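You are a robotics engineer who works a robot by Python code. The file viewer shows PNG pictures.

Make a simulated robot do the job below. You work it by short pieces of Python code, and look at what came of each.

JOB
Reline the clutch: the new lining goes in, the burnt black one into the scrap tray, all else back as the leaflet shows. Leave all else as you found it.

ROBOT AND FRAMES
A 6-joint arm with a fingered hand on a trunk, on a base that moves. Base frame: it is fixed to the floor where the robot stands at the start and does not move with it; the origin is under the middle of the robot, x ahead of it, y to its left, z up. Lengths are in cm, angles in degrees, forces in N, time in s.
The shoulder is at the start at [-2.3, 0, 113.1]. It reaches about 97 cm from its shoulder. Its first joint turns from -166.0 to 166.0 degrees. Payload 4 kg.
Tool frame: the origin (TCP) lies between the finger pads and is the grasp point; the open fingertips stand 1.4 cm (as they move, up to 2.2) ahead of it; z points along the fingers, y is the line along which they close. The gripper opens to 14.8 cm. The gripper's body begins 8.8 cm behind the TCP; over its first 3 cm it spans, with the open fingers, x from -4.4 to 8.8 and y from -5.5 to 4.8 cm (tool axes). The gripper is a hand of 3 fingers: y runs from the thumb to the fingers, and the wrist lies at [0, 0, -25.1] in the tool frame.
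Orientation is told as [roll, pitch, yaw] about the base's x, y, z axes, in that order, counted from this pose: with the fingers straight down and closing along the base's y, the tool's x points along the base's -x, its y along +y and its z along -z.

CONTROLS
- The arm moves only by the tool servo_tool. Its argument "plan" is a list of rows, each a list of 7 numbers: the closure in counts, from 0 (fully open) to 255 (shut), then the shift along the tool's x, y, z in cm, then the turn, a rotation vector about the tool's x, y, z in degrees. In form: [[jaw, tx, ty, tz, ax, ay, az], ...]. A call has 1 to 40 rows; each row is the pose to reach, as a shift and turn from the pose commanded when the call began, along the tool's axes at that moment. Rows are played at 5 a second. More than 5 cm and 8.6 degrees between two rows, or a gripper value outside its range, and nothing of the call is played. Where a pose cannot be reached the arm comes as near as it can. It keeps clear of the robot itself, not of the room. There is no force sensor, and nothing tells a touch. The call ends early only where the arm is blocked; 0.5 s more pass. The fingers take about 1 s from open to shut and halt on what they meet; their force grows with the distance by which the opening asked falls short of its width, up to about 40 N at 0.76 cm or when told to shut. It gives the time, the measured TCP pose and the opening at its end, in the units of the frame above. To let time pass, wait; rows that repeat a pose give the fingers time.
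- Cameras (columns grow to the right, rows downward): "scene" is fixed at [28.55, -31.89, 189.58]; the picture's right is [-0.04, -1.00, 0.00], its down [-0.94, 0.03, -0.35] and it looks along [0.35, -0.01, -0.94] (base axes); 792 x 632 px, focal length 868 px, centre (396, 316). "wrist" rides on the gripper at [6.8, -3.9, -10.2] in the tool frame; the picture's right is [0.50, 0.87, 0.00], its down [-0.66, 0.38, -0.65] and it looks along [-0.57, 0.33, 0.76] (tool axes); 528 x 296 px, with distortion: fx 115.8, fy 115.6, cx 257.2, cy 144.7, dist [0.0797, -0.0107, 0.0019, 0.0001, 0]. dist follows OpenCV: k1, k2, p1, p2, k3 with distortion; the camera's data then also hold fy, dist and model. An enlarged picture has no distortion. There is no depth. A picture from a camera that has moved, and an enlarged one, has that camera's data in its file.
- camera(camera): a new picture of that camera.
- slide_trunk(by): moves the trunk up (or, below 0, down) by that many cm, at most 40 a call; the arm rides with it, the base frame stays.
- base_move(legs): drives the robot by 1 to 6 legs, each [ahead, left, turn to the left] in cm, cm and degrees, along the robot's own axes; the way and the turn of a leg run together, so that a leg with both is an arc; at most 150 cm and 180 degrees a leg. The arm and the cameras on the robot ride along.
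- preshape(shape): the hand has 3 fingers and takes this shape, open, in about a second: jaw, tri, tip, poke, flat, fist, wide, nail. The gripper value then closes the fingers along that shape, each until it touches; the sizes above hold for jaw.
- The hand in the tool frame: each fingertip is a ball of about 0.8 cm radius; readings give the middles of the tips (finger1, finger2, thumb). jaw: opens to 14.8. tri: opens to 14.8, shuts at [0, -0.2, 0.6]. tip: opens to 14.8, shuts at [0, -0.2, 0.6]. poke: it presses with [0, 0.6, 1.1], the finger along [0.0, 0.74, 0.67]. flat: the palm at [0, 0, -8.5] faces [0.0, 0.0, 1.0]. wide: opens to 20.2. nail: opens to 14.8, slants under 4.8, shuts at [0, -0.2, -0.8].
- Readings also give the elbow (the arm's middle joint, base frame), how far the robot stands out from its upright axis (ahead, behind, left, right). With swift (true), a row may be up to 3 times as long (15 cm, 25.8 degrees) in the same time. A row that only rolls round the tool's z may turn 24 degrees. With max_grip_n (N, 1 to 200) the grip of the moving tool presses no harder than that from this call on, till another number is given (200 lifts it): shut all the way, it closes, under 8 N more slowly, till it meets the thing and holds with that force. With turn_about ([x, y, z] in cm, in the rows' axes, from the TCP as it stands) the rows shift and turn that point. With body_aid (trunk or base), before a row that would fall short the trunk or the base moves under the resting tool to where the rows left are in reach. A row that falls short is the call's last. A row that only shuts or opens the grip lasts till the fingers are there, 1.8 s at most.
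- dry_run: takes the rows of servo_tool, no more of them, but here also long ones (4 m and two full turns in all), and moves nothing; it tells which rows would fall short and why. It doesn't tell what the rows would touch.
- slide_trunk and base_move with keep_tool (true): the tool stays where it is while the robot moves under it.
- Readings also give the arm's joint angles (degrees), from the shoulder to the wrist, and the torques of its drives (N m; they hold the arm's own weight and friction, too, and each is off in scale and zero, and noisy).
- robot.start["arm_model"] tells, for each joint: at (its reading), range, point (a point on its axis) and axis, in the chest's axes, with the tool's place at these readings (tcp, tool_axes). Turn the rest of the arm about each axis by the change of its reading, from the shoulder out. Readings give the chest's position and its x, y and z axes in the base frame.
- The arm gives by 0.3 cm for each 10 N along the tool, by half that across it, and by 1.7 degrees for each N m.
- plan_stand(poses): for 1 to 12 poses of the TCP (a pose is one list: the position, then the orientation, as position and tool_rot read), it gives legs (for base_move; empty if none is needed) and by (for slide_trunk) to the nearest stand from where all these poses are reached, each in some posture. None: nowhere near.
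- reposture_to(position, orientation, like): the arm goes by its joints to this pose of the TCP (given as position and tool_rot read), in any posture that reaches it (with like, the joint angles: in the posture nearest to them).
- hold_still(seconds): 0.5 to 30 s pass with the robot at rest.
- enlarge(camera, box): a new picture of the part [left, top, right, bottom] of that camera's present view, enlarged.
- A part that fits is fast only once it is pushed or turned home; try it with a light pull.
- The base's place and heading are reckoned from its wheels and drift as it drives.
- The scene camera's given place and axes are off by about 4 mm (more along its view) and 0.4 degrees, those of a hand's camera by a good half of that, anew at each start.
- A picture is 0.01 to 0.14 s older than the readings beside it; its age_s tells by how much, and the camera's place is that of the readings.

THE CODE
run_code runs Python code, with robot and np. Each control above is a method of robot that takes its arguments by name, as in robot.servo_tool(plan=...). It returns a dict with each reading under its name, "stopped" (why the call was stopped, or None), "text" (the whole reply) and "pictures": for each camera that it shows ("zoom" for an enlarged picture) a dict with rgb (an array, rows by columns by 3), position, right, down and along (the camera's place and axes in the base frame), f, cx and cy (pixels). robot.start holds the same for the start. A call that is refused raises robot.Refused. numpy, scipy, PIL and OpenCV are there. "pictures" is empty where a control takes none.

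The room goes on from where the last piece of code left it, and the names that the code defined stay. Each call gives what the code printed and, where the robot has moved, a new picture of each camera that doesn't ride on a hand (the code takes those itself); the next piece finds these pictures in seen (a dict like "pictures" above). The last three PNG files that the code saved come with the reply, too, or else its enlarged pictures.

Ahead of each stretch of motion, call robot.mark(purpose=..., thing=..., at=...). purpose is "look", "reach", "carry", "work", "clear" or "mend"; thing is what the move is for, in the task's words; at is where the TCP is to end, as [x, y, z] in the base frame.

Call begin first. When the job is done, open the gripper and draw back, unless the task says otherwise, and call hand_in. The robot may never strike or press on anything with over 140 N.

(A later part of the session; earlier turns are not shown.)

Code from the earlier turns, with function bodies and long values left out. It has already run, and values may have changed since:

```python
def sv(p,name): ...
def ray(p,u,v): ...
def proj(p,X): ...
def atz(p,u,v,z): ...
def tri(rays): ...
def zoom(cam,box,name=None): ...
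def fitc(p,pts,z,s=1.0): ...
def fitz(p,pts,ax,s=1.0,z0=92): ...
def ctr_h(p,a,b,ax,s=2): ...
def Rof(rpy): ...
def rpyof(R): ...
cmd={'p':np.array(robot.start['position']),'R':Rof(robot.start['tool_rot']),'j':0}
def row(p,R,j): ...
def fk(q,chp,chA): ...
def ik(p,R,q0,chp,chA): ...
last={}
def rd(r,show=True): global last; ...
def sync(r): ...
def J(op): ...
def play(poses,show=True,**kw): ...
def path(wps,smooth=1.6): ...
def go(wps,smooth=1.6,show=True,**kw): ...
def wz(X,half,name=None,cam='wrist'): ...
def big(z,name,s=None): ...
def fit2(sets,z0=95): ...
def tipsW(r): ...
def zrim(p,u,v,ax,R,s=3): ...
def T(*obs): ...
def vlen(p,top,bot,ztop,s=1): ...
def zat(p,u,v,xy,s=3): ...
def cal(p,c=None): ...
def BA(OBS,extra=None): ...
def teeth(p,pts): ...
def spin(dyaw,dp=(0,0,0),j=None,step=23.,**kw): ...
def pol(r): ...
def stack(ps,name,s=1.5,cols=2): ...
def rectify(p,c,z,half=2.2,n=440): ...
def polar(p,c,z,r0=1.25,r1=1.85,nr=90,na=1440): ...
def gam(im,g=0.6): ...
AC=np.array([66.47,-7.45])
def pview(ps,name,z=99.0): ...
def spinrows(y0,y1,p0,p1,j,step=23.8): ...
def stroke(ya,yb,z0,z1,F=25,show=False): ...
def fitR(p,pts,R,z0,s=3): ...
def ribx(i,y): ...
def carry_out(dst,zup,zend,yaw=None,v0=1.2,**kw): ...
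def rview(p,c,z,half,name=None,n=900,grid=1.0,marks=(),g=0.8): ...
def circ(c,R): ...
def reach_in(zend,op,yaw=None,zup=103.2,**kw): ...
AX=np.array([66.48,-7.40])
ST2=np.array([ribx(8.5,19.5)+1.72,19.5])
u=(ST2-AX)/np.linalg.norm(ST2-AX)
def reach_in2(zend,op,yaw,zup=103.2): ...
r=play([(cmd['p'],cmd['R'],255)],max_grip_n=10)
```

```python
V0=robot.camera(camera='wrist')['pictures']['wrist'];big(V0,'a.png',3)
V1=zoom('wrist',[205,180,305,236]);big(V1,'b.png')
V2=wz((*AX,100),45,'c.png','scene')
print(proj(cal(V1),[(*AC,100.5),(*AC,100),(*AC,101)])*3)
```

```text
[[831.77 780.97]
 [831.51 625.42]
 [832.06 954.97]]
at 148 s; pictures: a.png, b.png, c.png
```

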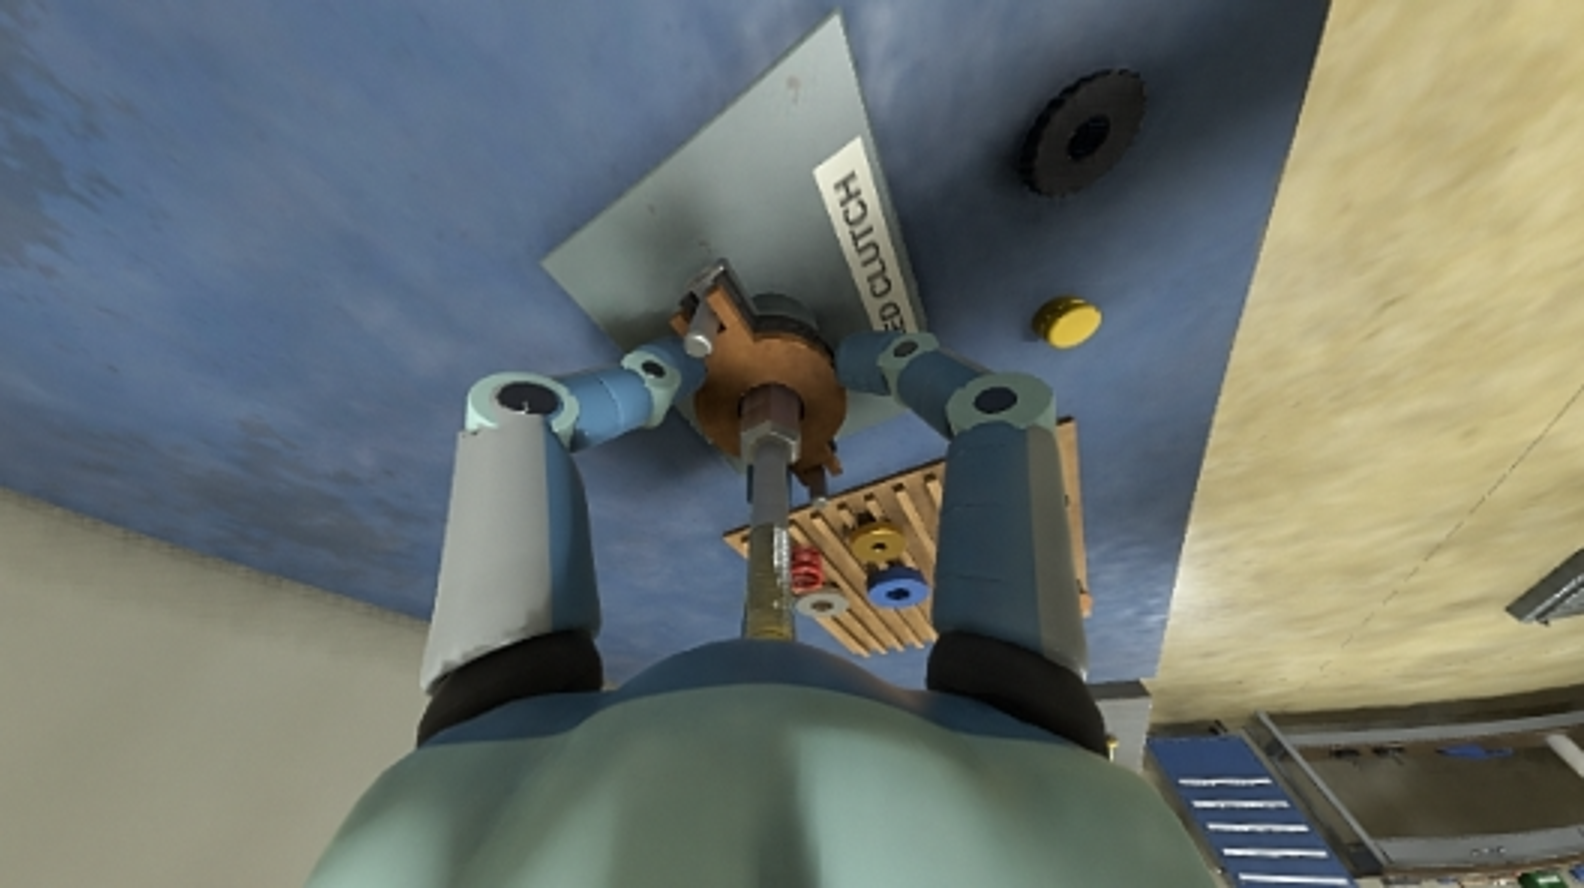

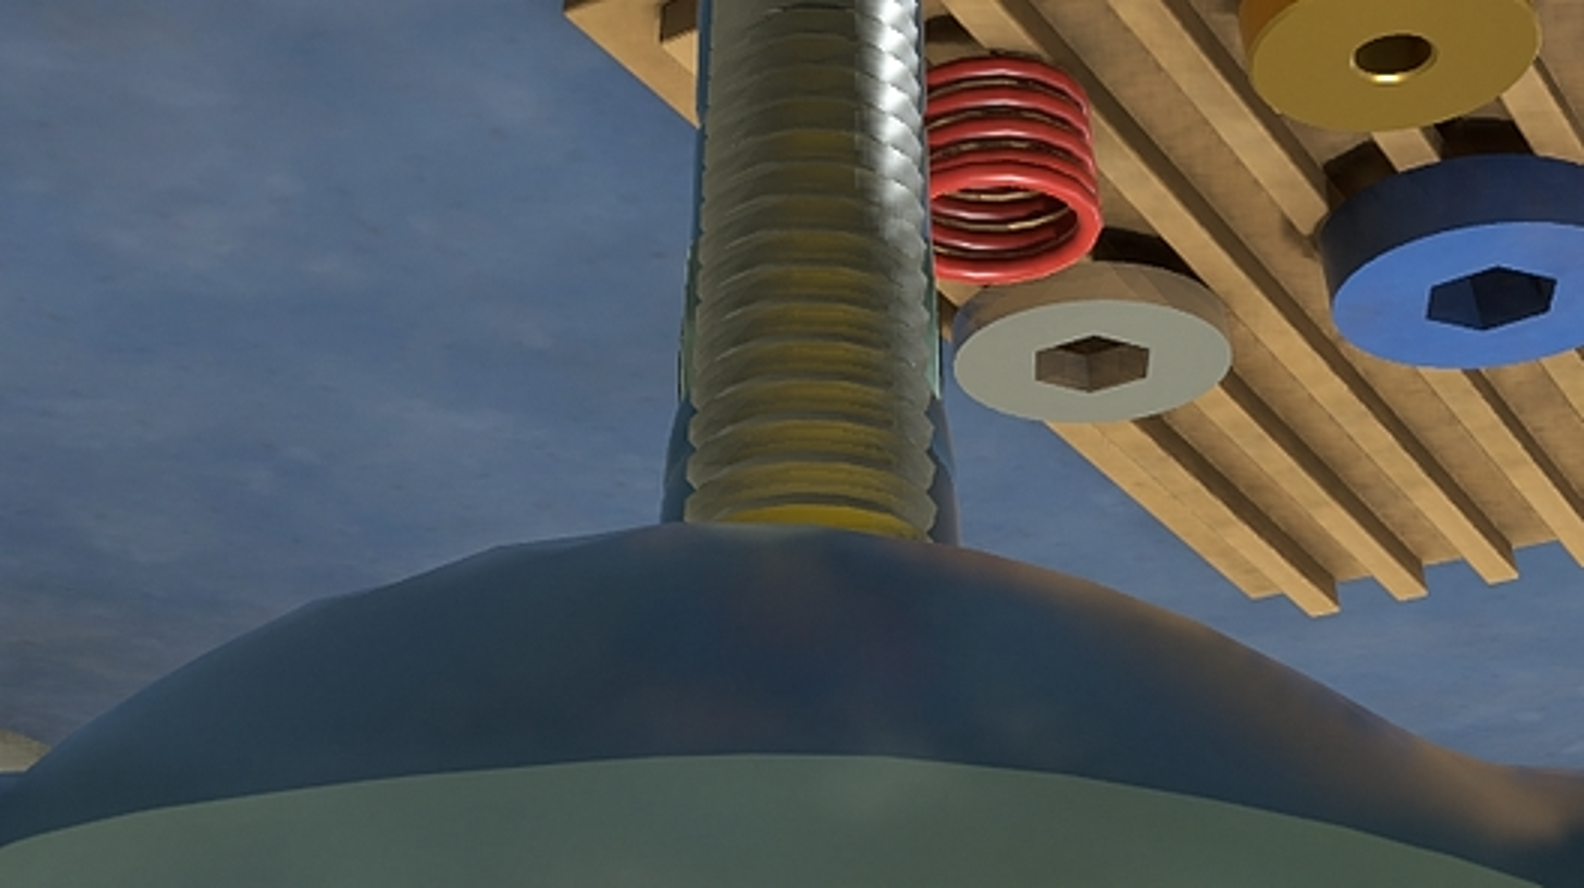

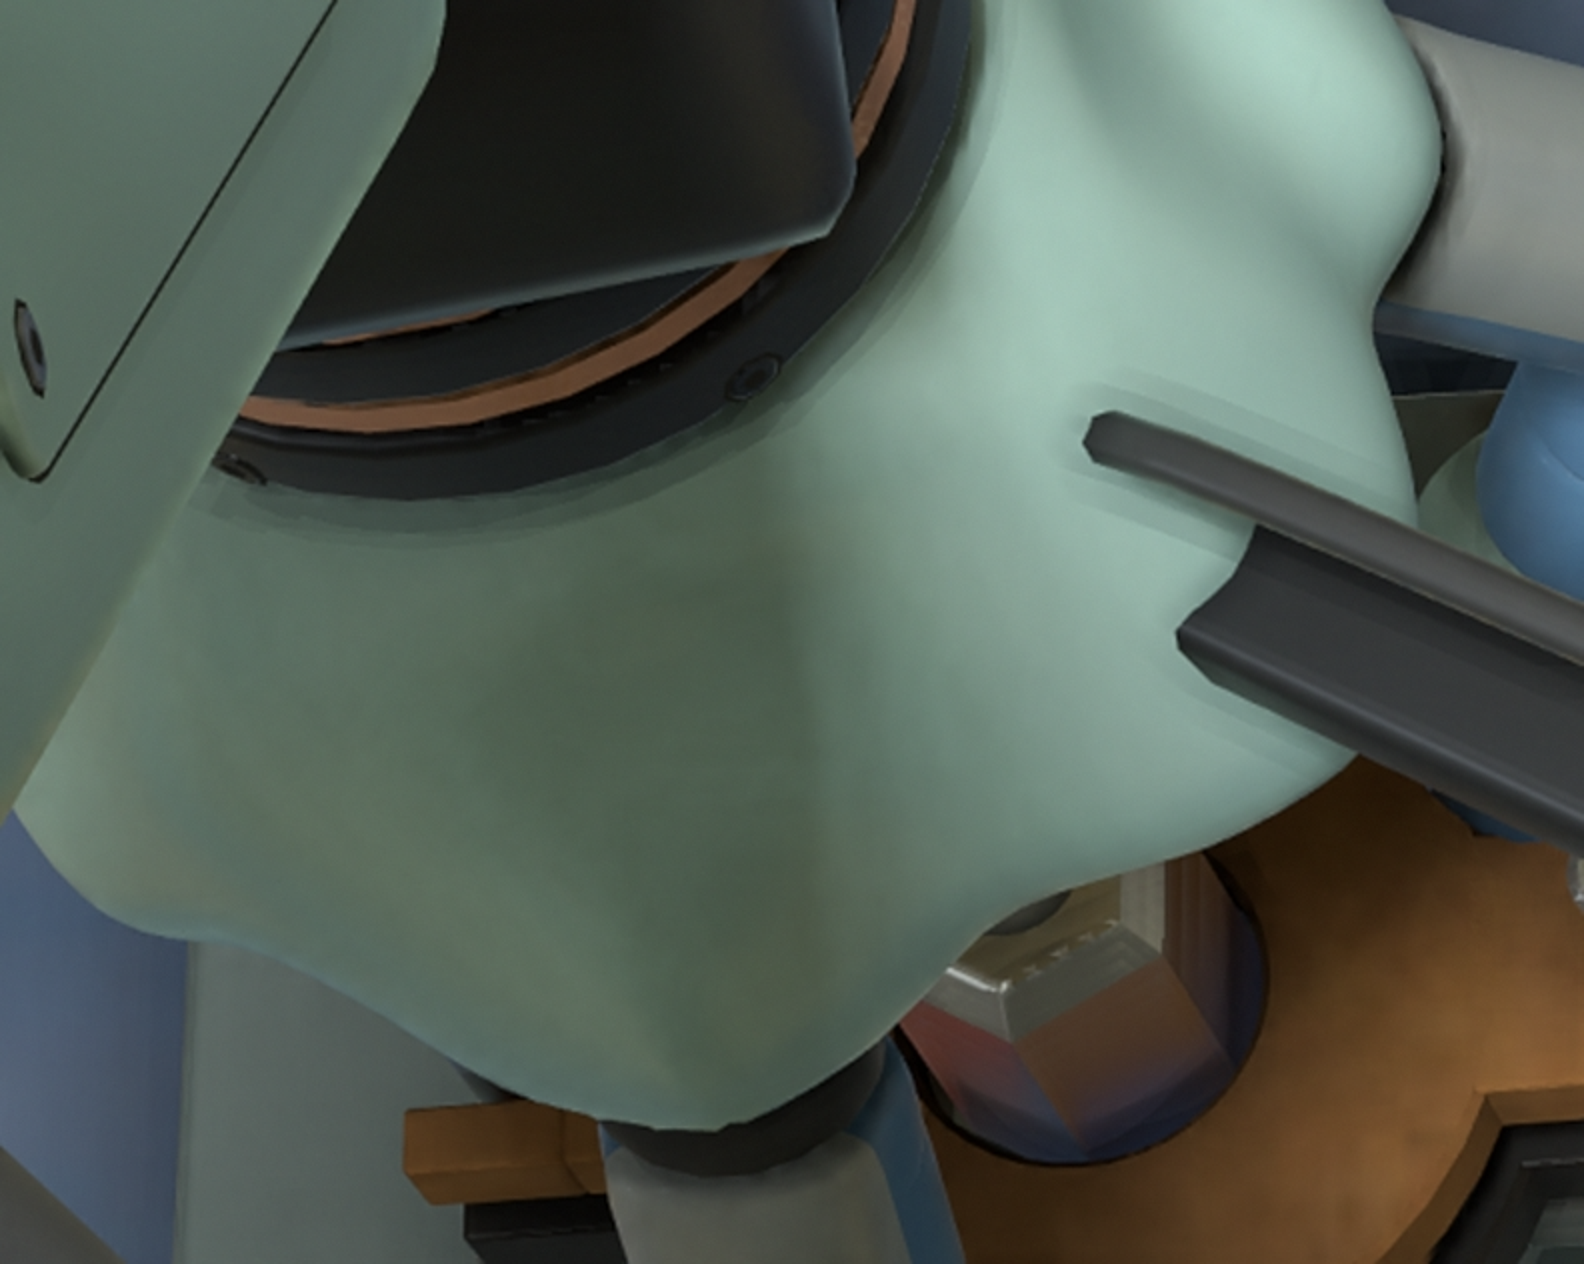

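```python
L2=np.array([ribx(1.5,18.7)-1.97,18.7]);print(L2)
robot.mark(purpose='carry',thing='middle lining',at=[*L2,87.5])
p=cmd['p'];u=(L2-AX)/np.linalg.norm(L2-AX)
r=go([((*AX,95.5),None,None,1.0),((*AX,103.5),None,None,2.4),((*(AX+u*7),104),None,None,3.5),((*(L2-u*1.5),95),None,None,4),((*L2,89.7),None,None,3),((*L2,87.55),None,None,0.7)]);print(pol(r))
L2pose=dict(last)
U2=wz((*L2,86.8),70,'a.png')
U3=wz((*AX,91),45,'b.png','scene')
for nm,(a,b) in {'f1 base':(1010,690),'th base':(520,690),'pad':(770,640),'green':(770,685)}.items():
    o,d=ray(cal(V0),a/3,b/3);Rr=Rof([-0.2,-0.1,32.1]);o=Rr.T@(o-[66.53,-7.43,92.34]);d=Rr.T@d
    print(nm,[o+d*(z-o[2])/d[2] for z in (-8.5,-8.8,-9.2)])
```

```text
[55.9 18.7]
t 152.0 pos [56.04, 18.74, 87.45] rot [-0.2, -0.1, 32.1] open 5.45 stop None | err [ 0.14  0.04 -0.1 ]
   tips [[2.98, 1.71, 0.47], [-2.95, 1.67, 0.52], [0.06, -3.49, 0.48]] q [-41.7, 36.4, 0.0, 102.7, -8.6, 35.8, -73.6] tq [-2.05, -19.61, 0.09, -4.8, 0.04, 0.07, -0.02]
[ 3.44 -0.15  0.47  3.39  0.49  0.52  3.49  0.98  0.48]
f1 base [array([ 3.18,  2.24, -8.5 ]), array([ 3.86,  1.11, -8.8 ]), array([ 4.77, -0.39, -9.2 ])]
th base [array([-0.31, -4.06, -8.5 ]), array([ 1.  , -4.06, -8.8 ]), array([ 2.74, -4.06, -9.2 ])]
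pad [array([ 2.85, -1.68, -8.5 ]), array([ 3.59, -2.1 , -8.8 ]), array([ 4.58, -2.67, -9.2 ])]
green [array([ 1.37, -0.83, -8.5 ]), array([ 2.38, -1.41, -8.8 ]), array([ 3.72, -2.18, -9.2 ])]
at 152 s; pictures: scene, a.png, b.png
```

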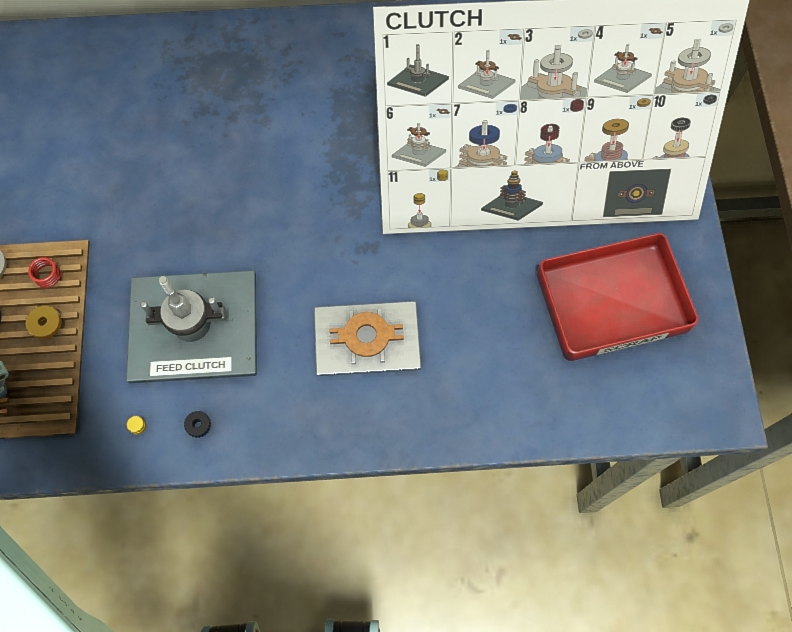

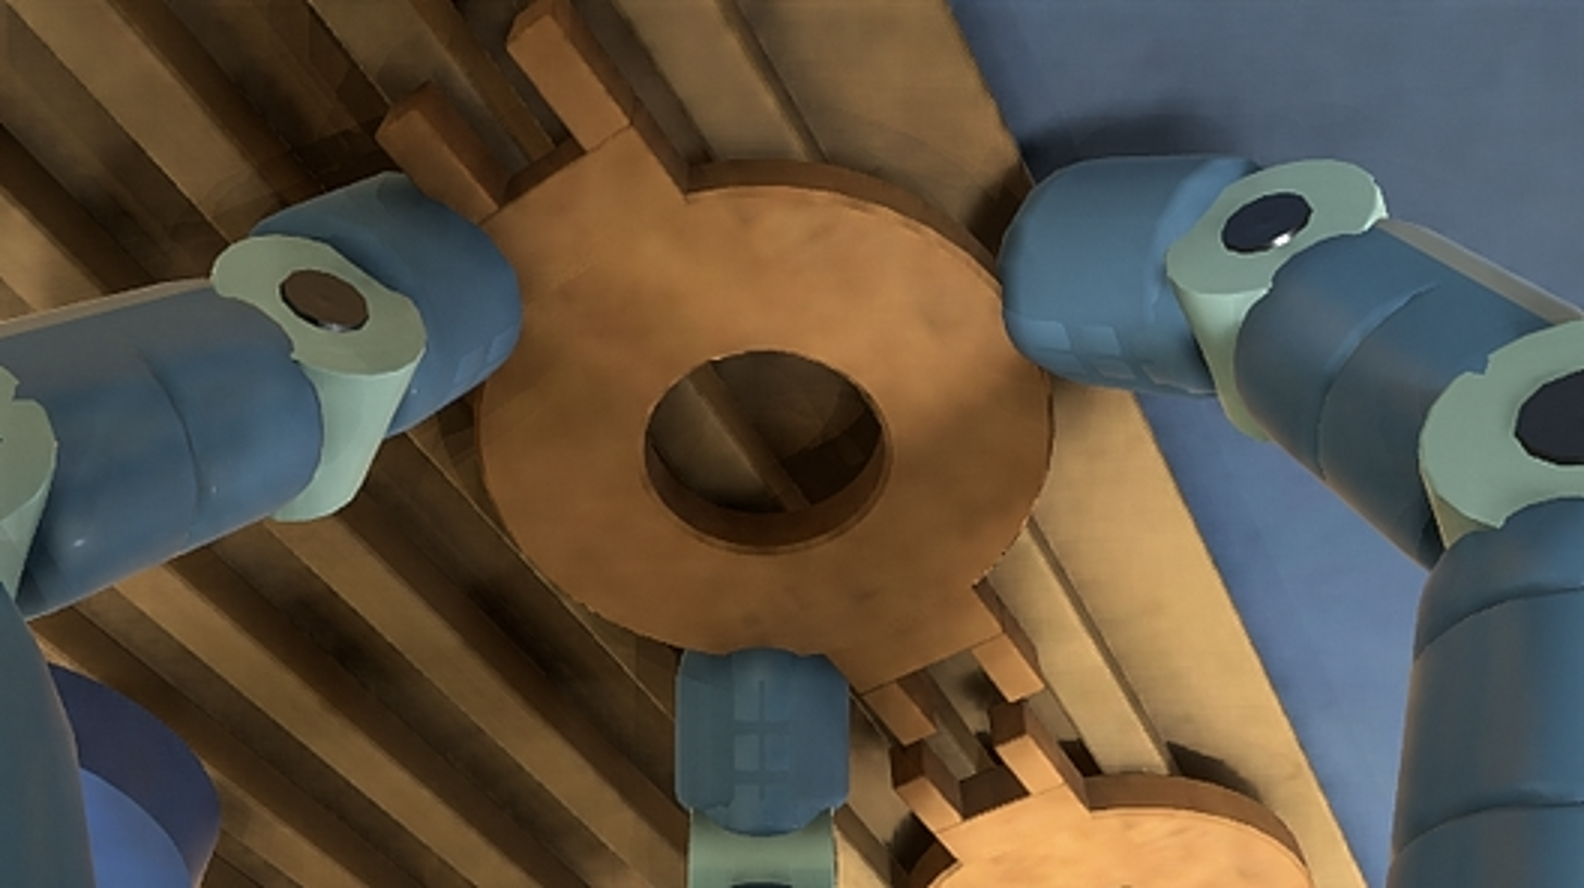

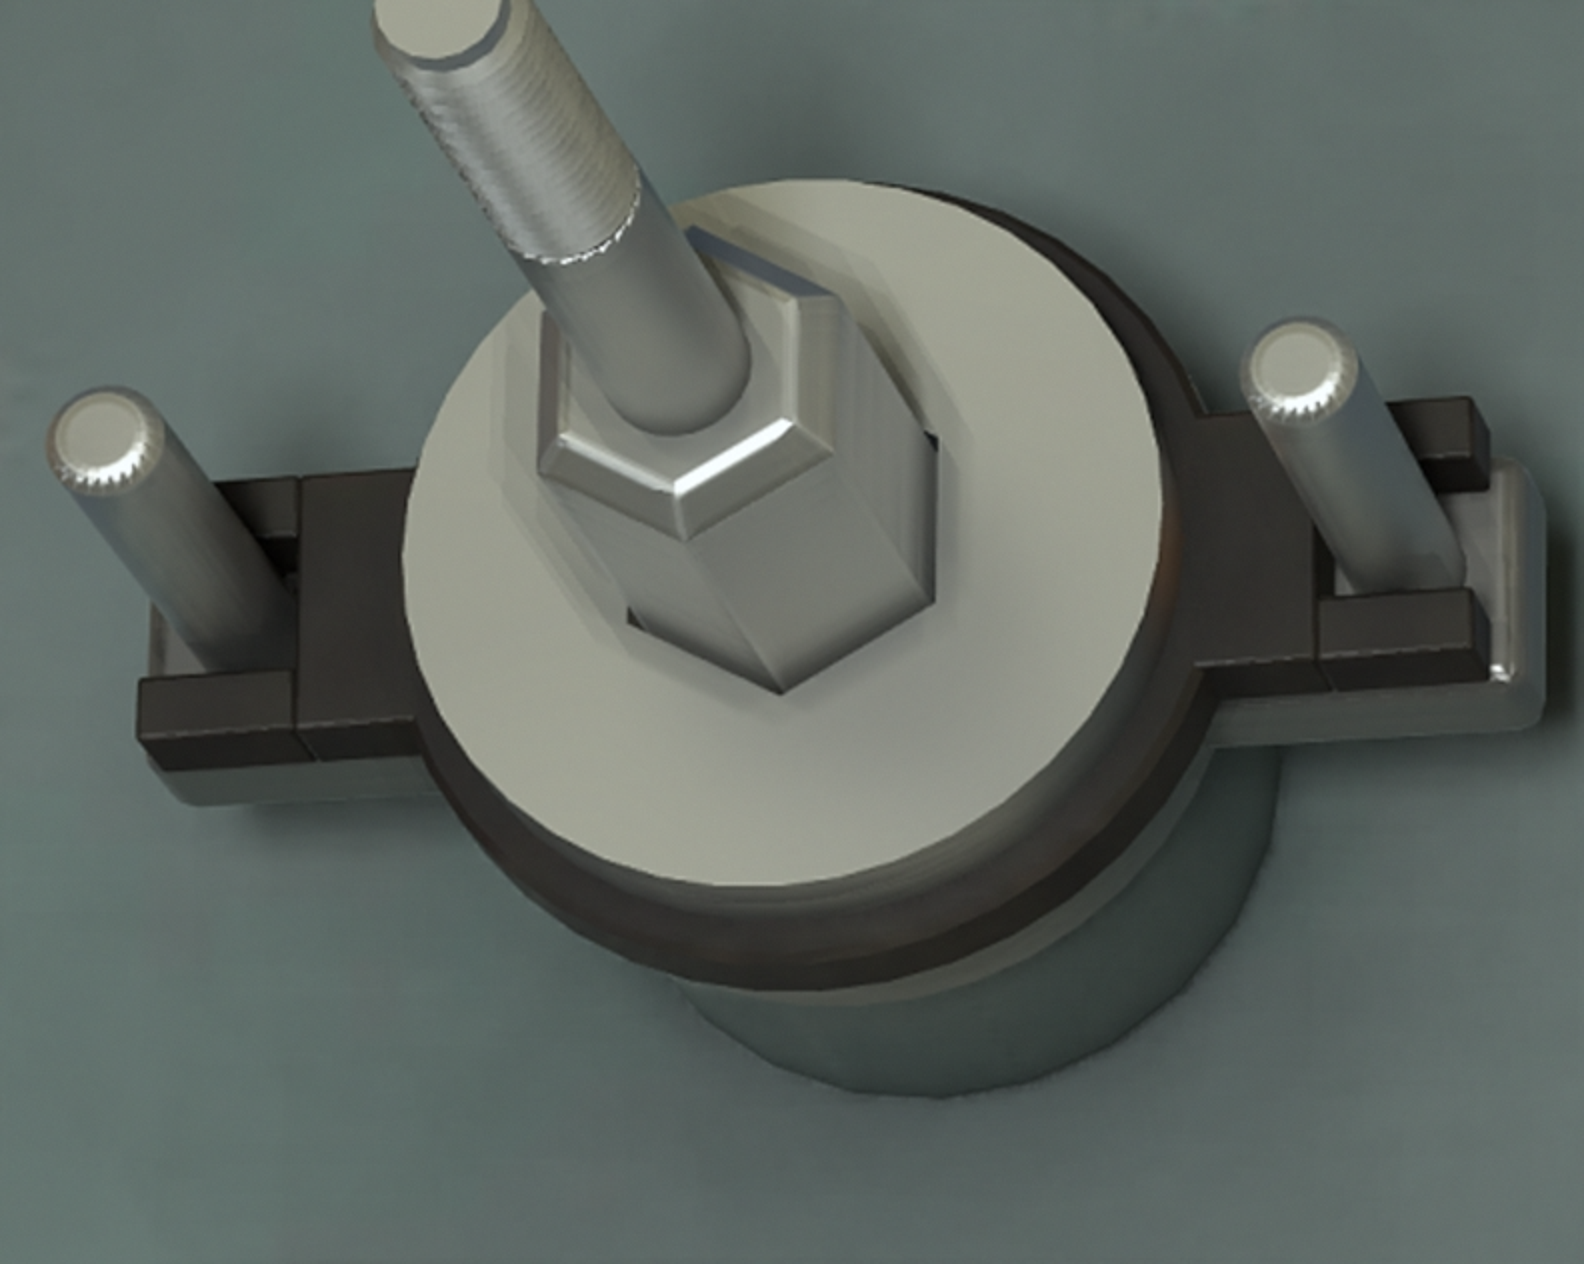

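```python
robot.mark(purpose='clear',thing='middle lining',at=[*L2,92])
r=play([(cmd['p'],cmd['R'],J(6.6))])
U4=wz((*L2,86.8),70,'a.png')
robot.mark(purpose='reach',thing='lower steel plate',at=[*AX,91.9])
p=cmd['p'];u=(AX-L2)/np.linalg.norm(L2-AX)
r=go([((*p[:2],p[2]+3),None,None,2.2),((*(p[:2]+u*2),p[2]+9),None,None,4),((*(AX-u*8),103.5),None,J(6.7),4),((*AX,103.8),None,None,3.5),((*AX,94.5),None,None,2.8),((*AX,92.7),None,None,1.2),((*AX,92.03),None,None,0.35)])
W4=wz((*AX,91),70,'b.png')
```

```text
t 153.0 pos [55.86, 18.78, 87.51] rot [-0.2, -0.1, 32.1] open 6.41 stop None | err [-0.04  0.08 -0.04]
   tips [[3.45, 1.92, 0.62], [-3.44, 1.97, 0.53], [0.02, -3.87, 0.53]] q [-41.7, 36.3, 0.0, 102.7, -8.6, 35.8, -73.6] tq [-0.73, -19.65, 0.57, -5.12, -0.24, -0.07, -0.05]
t 157.1 pos [66.62, -7.34, 91.92] rot [-0.2, -0.1, 32.1] open 6.68 stop None | err [ 0.14  0.06 -0.11]
   tips [[3.64, 2.12, 0.62], [-3.43, 2.01, 0.49], [0.01, -4.12, 0.55]] q [-9.2, 27.8, 0.0, 106.0, -2.1, 38.9, -111.3] tq [0.3, -17.76, -0.04, -5.2, 0.07, 0.03, 0.01]
at 157 s; pictures: scene, a.png, b.png
```

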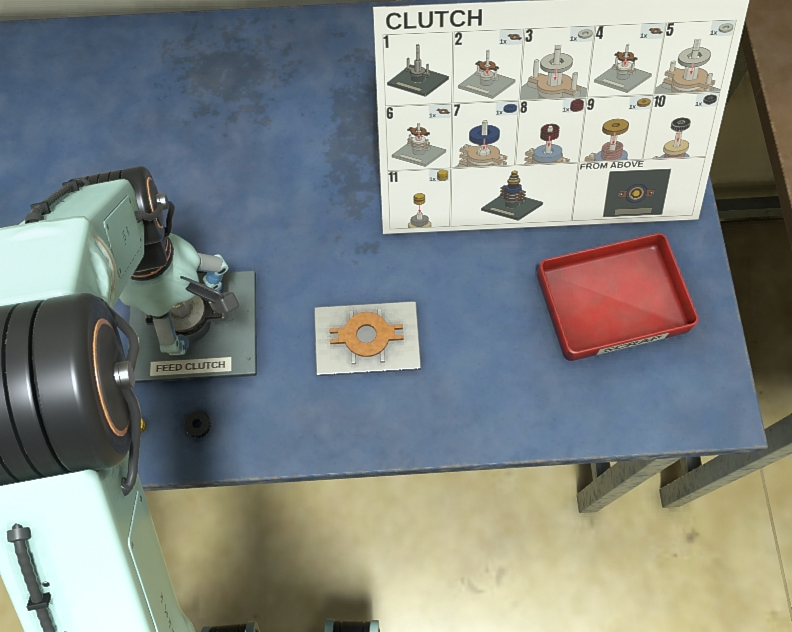

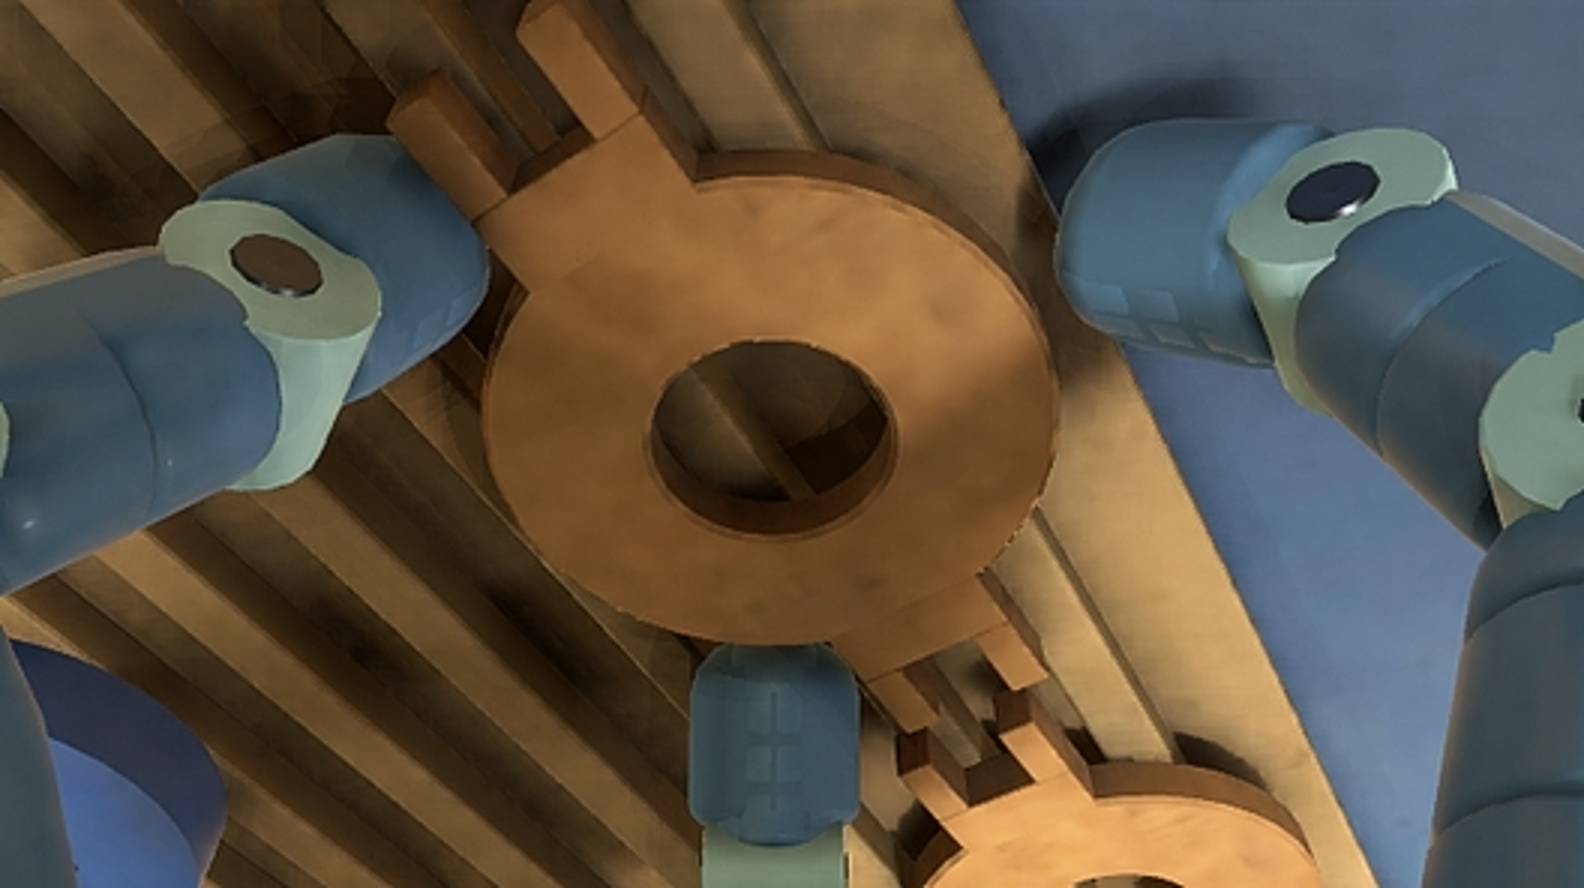

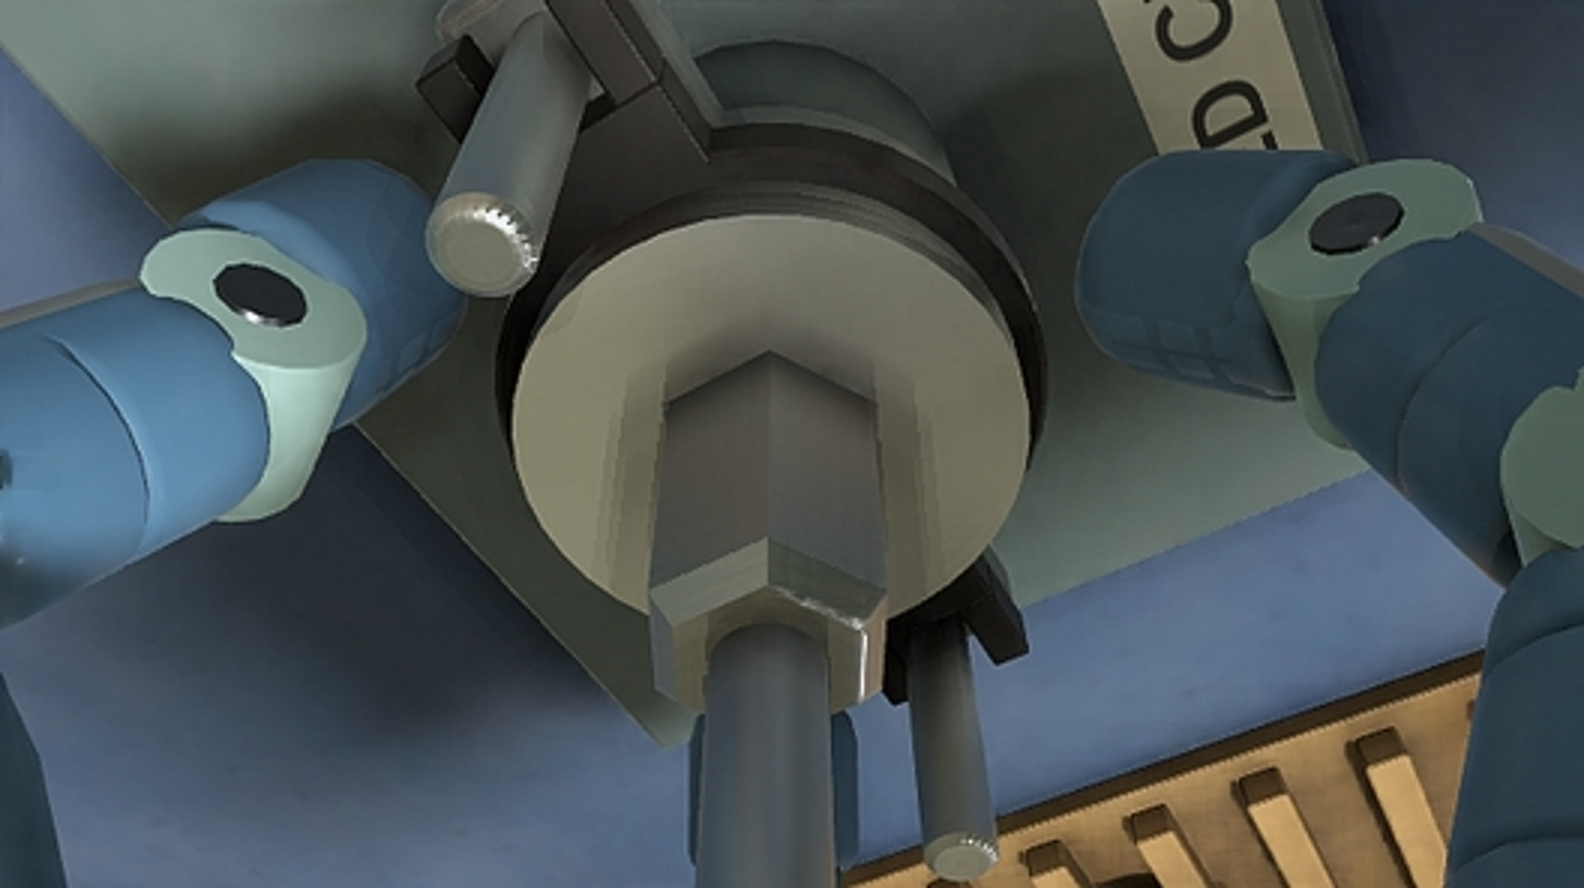

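```python
r=play([(np.r_[AX-[0.06,0.07],91.88],cmd['R'],cmd['j']),(np.r_[AX-[0.06,0.07],91.88],cmd['R'],255)],max_grip_n=10);print(pol(r),tipsW(r).mean(0))
W5=wz((*AX,91),70,'a.png')
ST1=np.array([ribx(1.5,9.9)-1.85,9.9]);print(ST1)
robot.mark(purpose='carry',thing='lower steel plate',at=[*ST1,87.6])
r=go([((*cmd['p'][:2],96.4),None,None,0.9)],smooth=1.0);print(pol(r))
W6=wz((*AX,93.5),70,'b.png')
```

```text
t 158.8 pos [66.56, -7.34, 91.98] rot [-0.2, -0.1, 32.1] open 4.78 stop None | err [0.14 0.13 0.1 ]
   tips [[2.65, 1.61, 0.69], [-2.78, 1.6, 0.6], [0.01, -3.13, 0.59]] q [-9.0, 27.8, 0.0, 106.3, -2.0, 38.7, -111.5] tq [0.27, -17.03, 0.09, -4.63, 0.06, 0.11, -0.19]
[3.1  1.28 0.69 3.21 0.08 0.6  3.13 0.18 0.59] [66.58 -7.3  91.35]
[56.32  9.9 ]
t 160.7 pos [66.69, -7.42, 96.33] rot [-0.2, -0.1, 32.1] open 4.83 stop None | err [ 0.27  0.05 -0.07]
   tips [[2.7, 1.6, 0.47], [-2.75, 1.51, 0.47], [0.04, -3.08, 0.46]] q [-9.0, 23.3, 0.0, 105.0, -1.9, 44.4, -111.8] tq [-0.06, -17.73, 0.36, -5.62, 0.08, 0.11, -0.05]
[3.14 0.65 0.47 3.14 1.23 0.47 3.08 0.74 0.46]
at 161 s; pictures: scene, a.png, b.png
```

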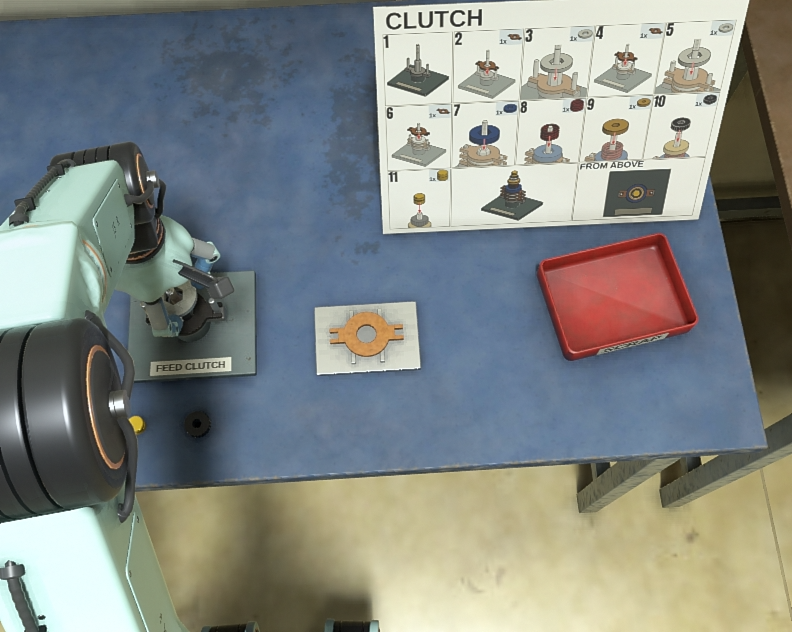

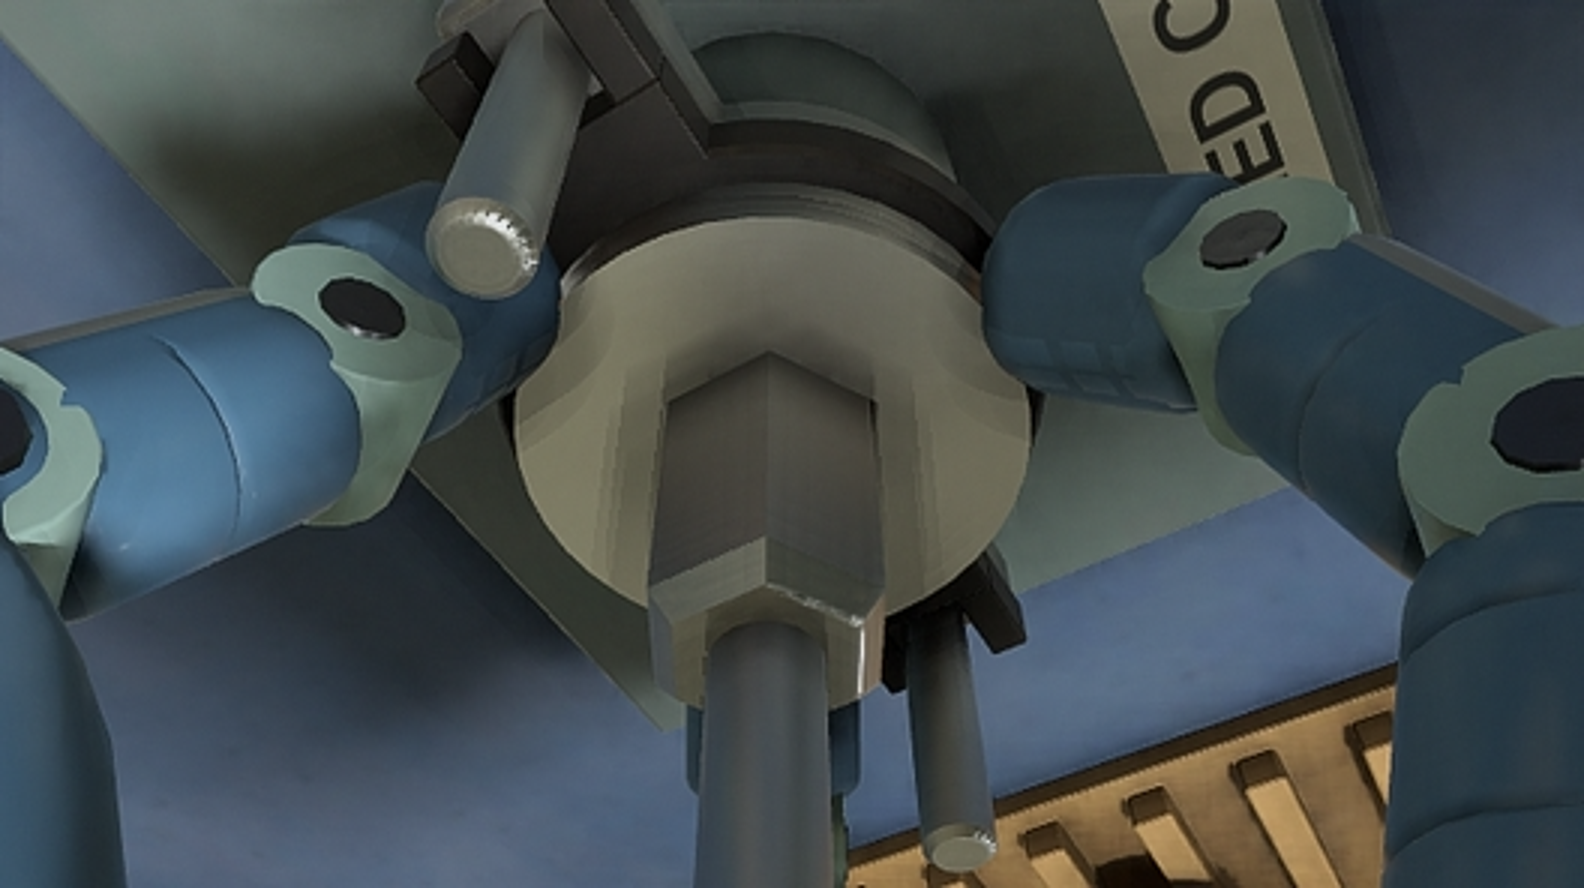

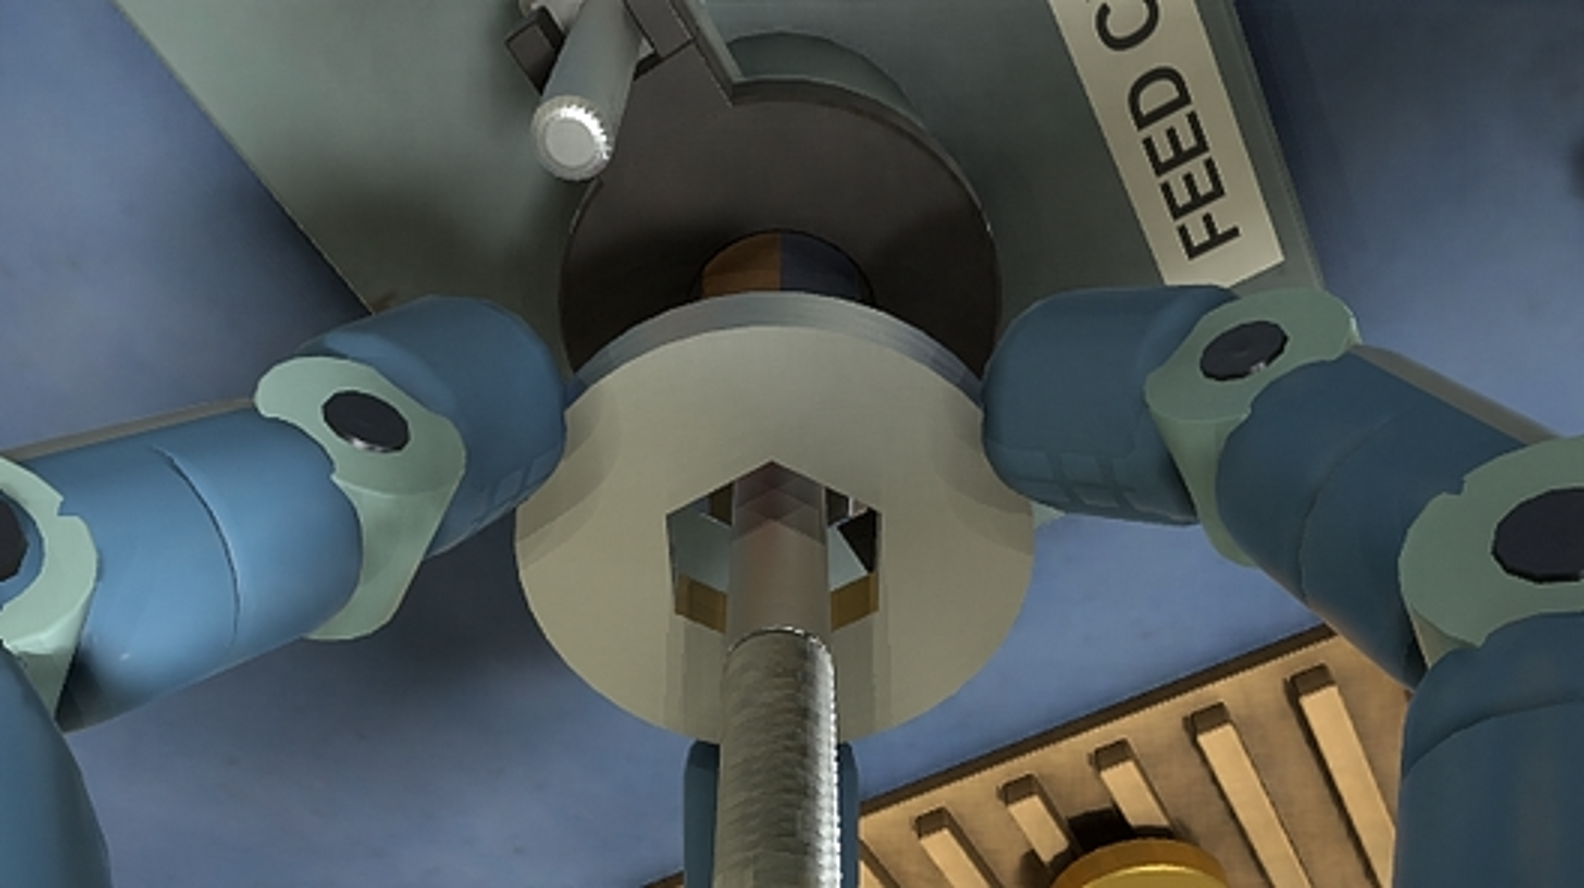

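```python
u=(ST1-AX)/np.linalg.norm(ST1-AX)
r=go([((*AX,103.6),None,None,2.4),((*(AX+u*7),104),None,None,3.5),((*(ST1-u*1.5),95),None,None,4),((*ST1,89.8),None,None,3),((*ST1,87.66),None,None,0.7)]);print(pol(r))
ST1pose=dict(last)
W7=wz((*ST1,86.8),70,'a.png')
robot.mark(purpose='clear',thing='lower steel plate',at=[*ST1,92])
r=play([(cmd['p'],cmd['R'],J(6.2))])
W8=wz((*ST1,86.8),70,'b.png')
W9=wz((*AX,91),45,'c.png','scene')
```

```text
t 164.1 pos [56.5, 9.92, 87.53] rot [-0.2, -0.1, 32.2] open 4.78 stop None | err [ 0.18  0.02 -0.13]
   tips [[2.73, 1.6, 0.67], [-2.85, 1.56, 0.58], [0.04, -3.08, 0.46]] q [-33.1, 30.7, 0.0, 113.4, -8.3, 30.1, -82.0] tq [-0.92, -17.69, 0.19, -4.61, -0.01, 0.03, -0.01]
[3.16 0.37 0.67 3.25 1.31 0.58 3.08 0.74 0.46]
t 165.0 pos [56.48, 9.91, 87.54] rot [-0.2, -0.1, 32.2] open 6.19 stop None | err [ 0.16  0.01 -0.12]
   tips [[3.4, 1.85, 0.62], [-3.34, 1.92, 0.63], [-0.02, -3.9, 0.57]] q [-33.1, 30.7, 0.0, 113.4, -8.3, 30.1, -82.0] tq [-0.94, -18.1, 0.08, -3.49, 0.09, -0.06, -0.12]
at 165 s; pictures: scene, a.png, b.png, c.png
```

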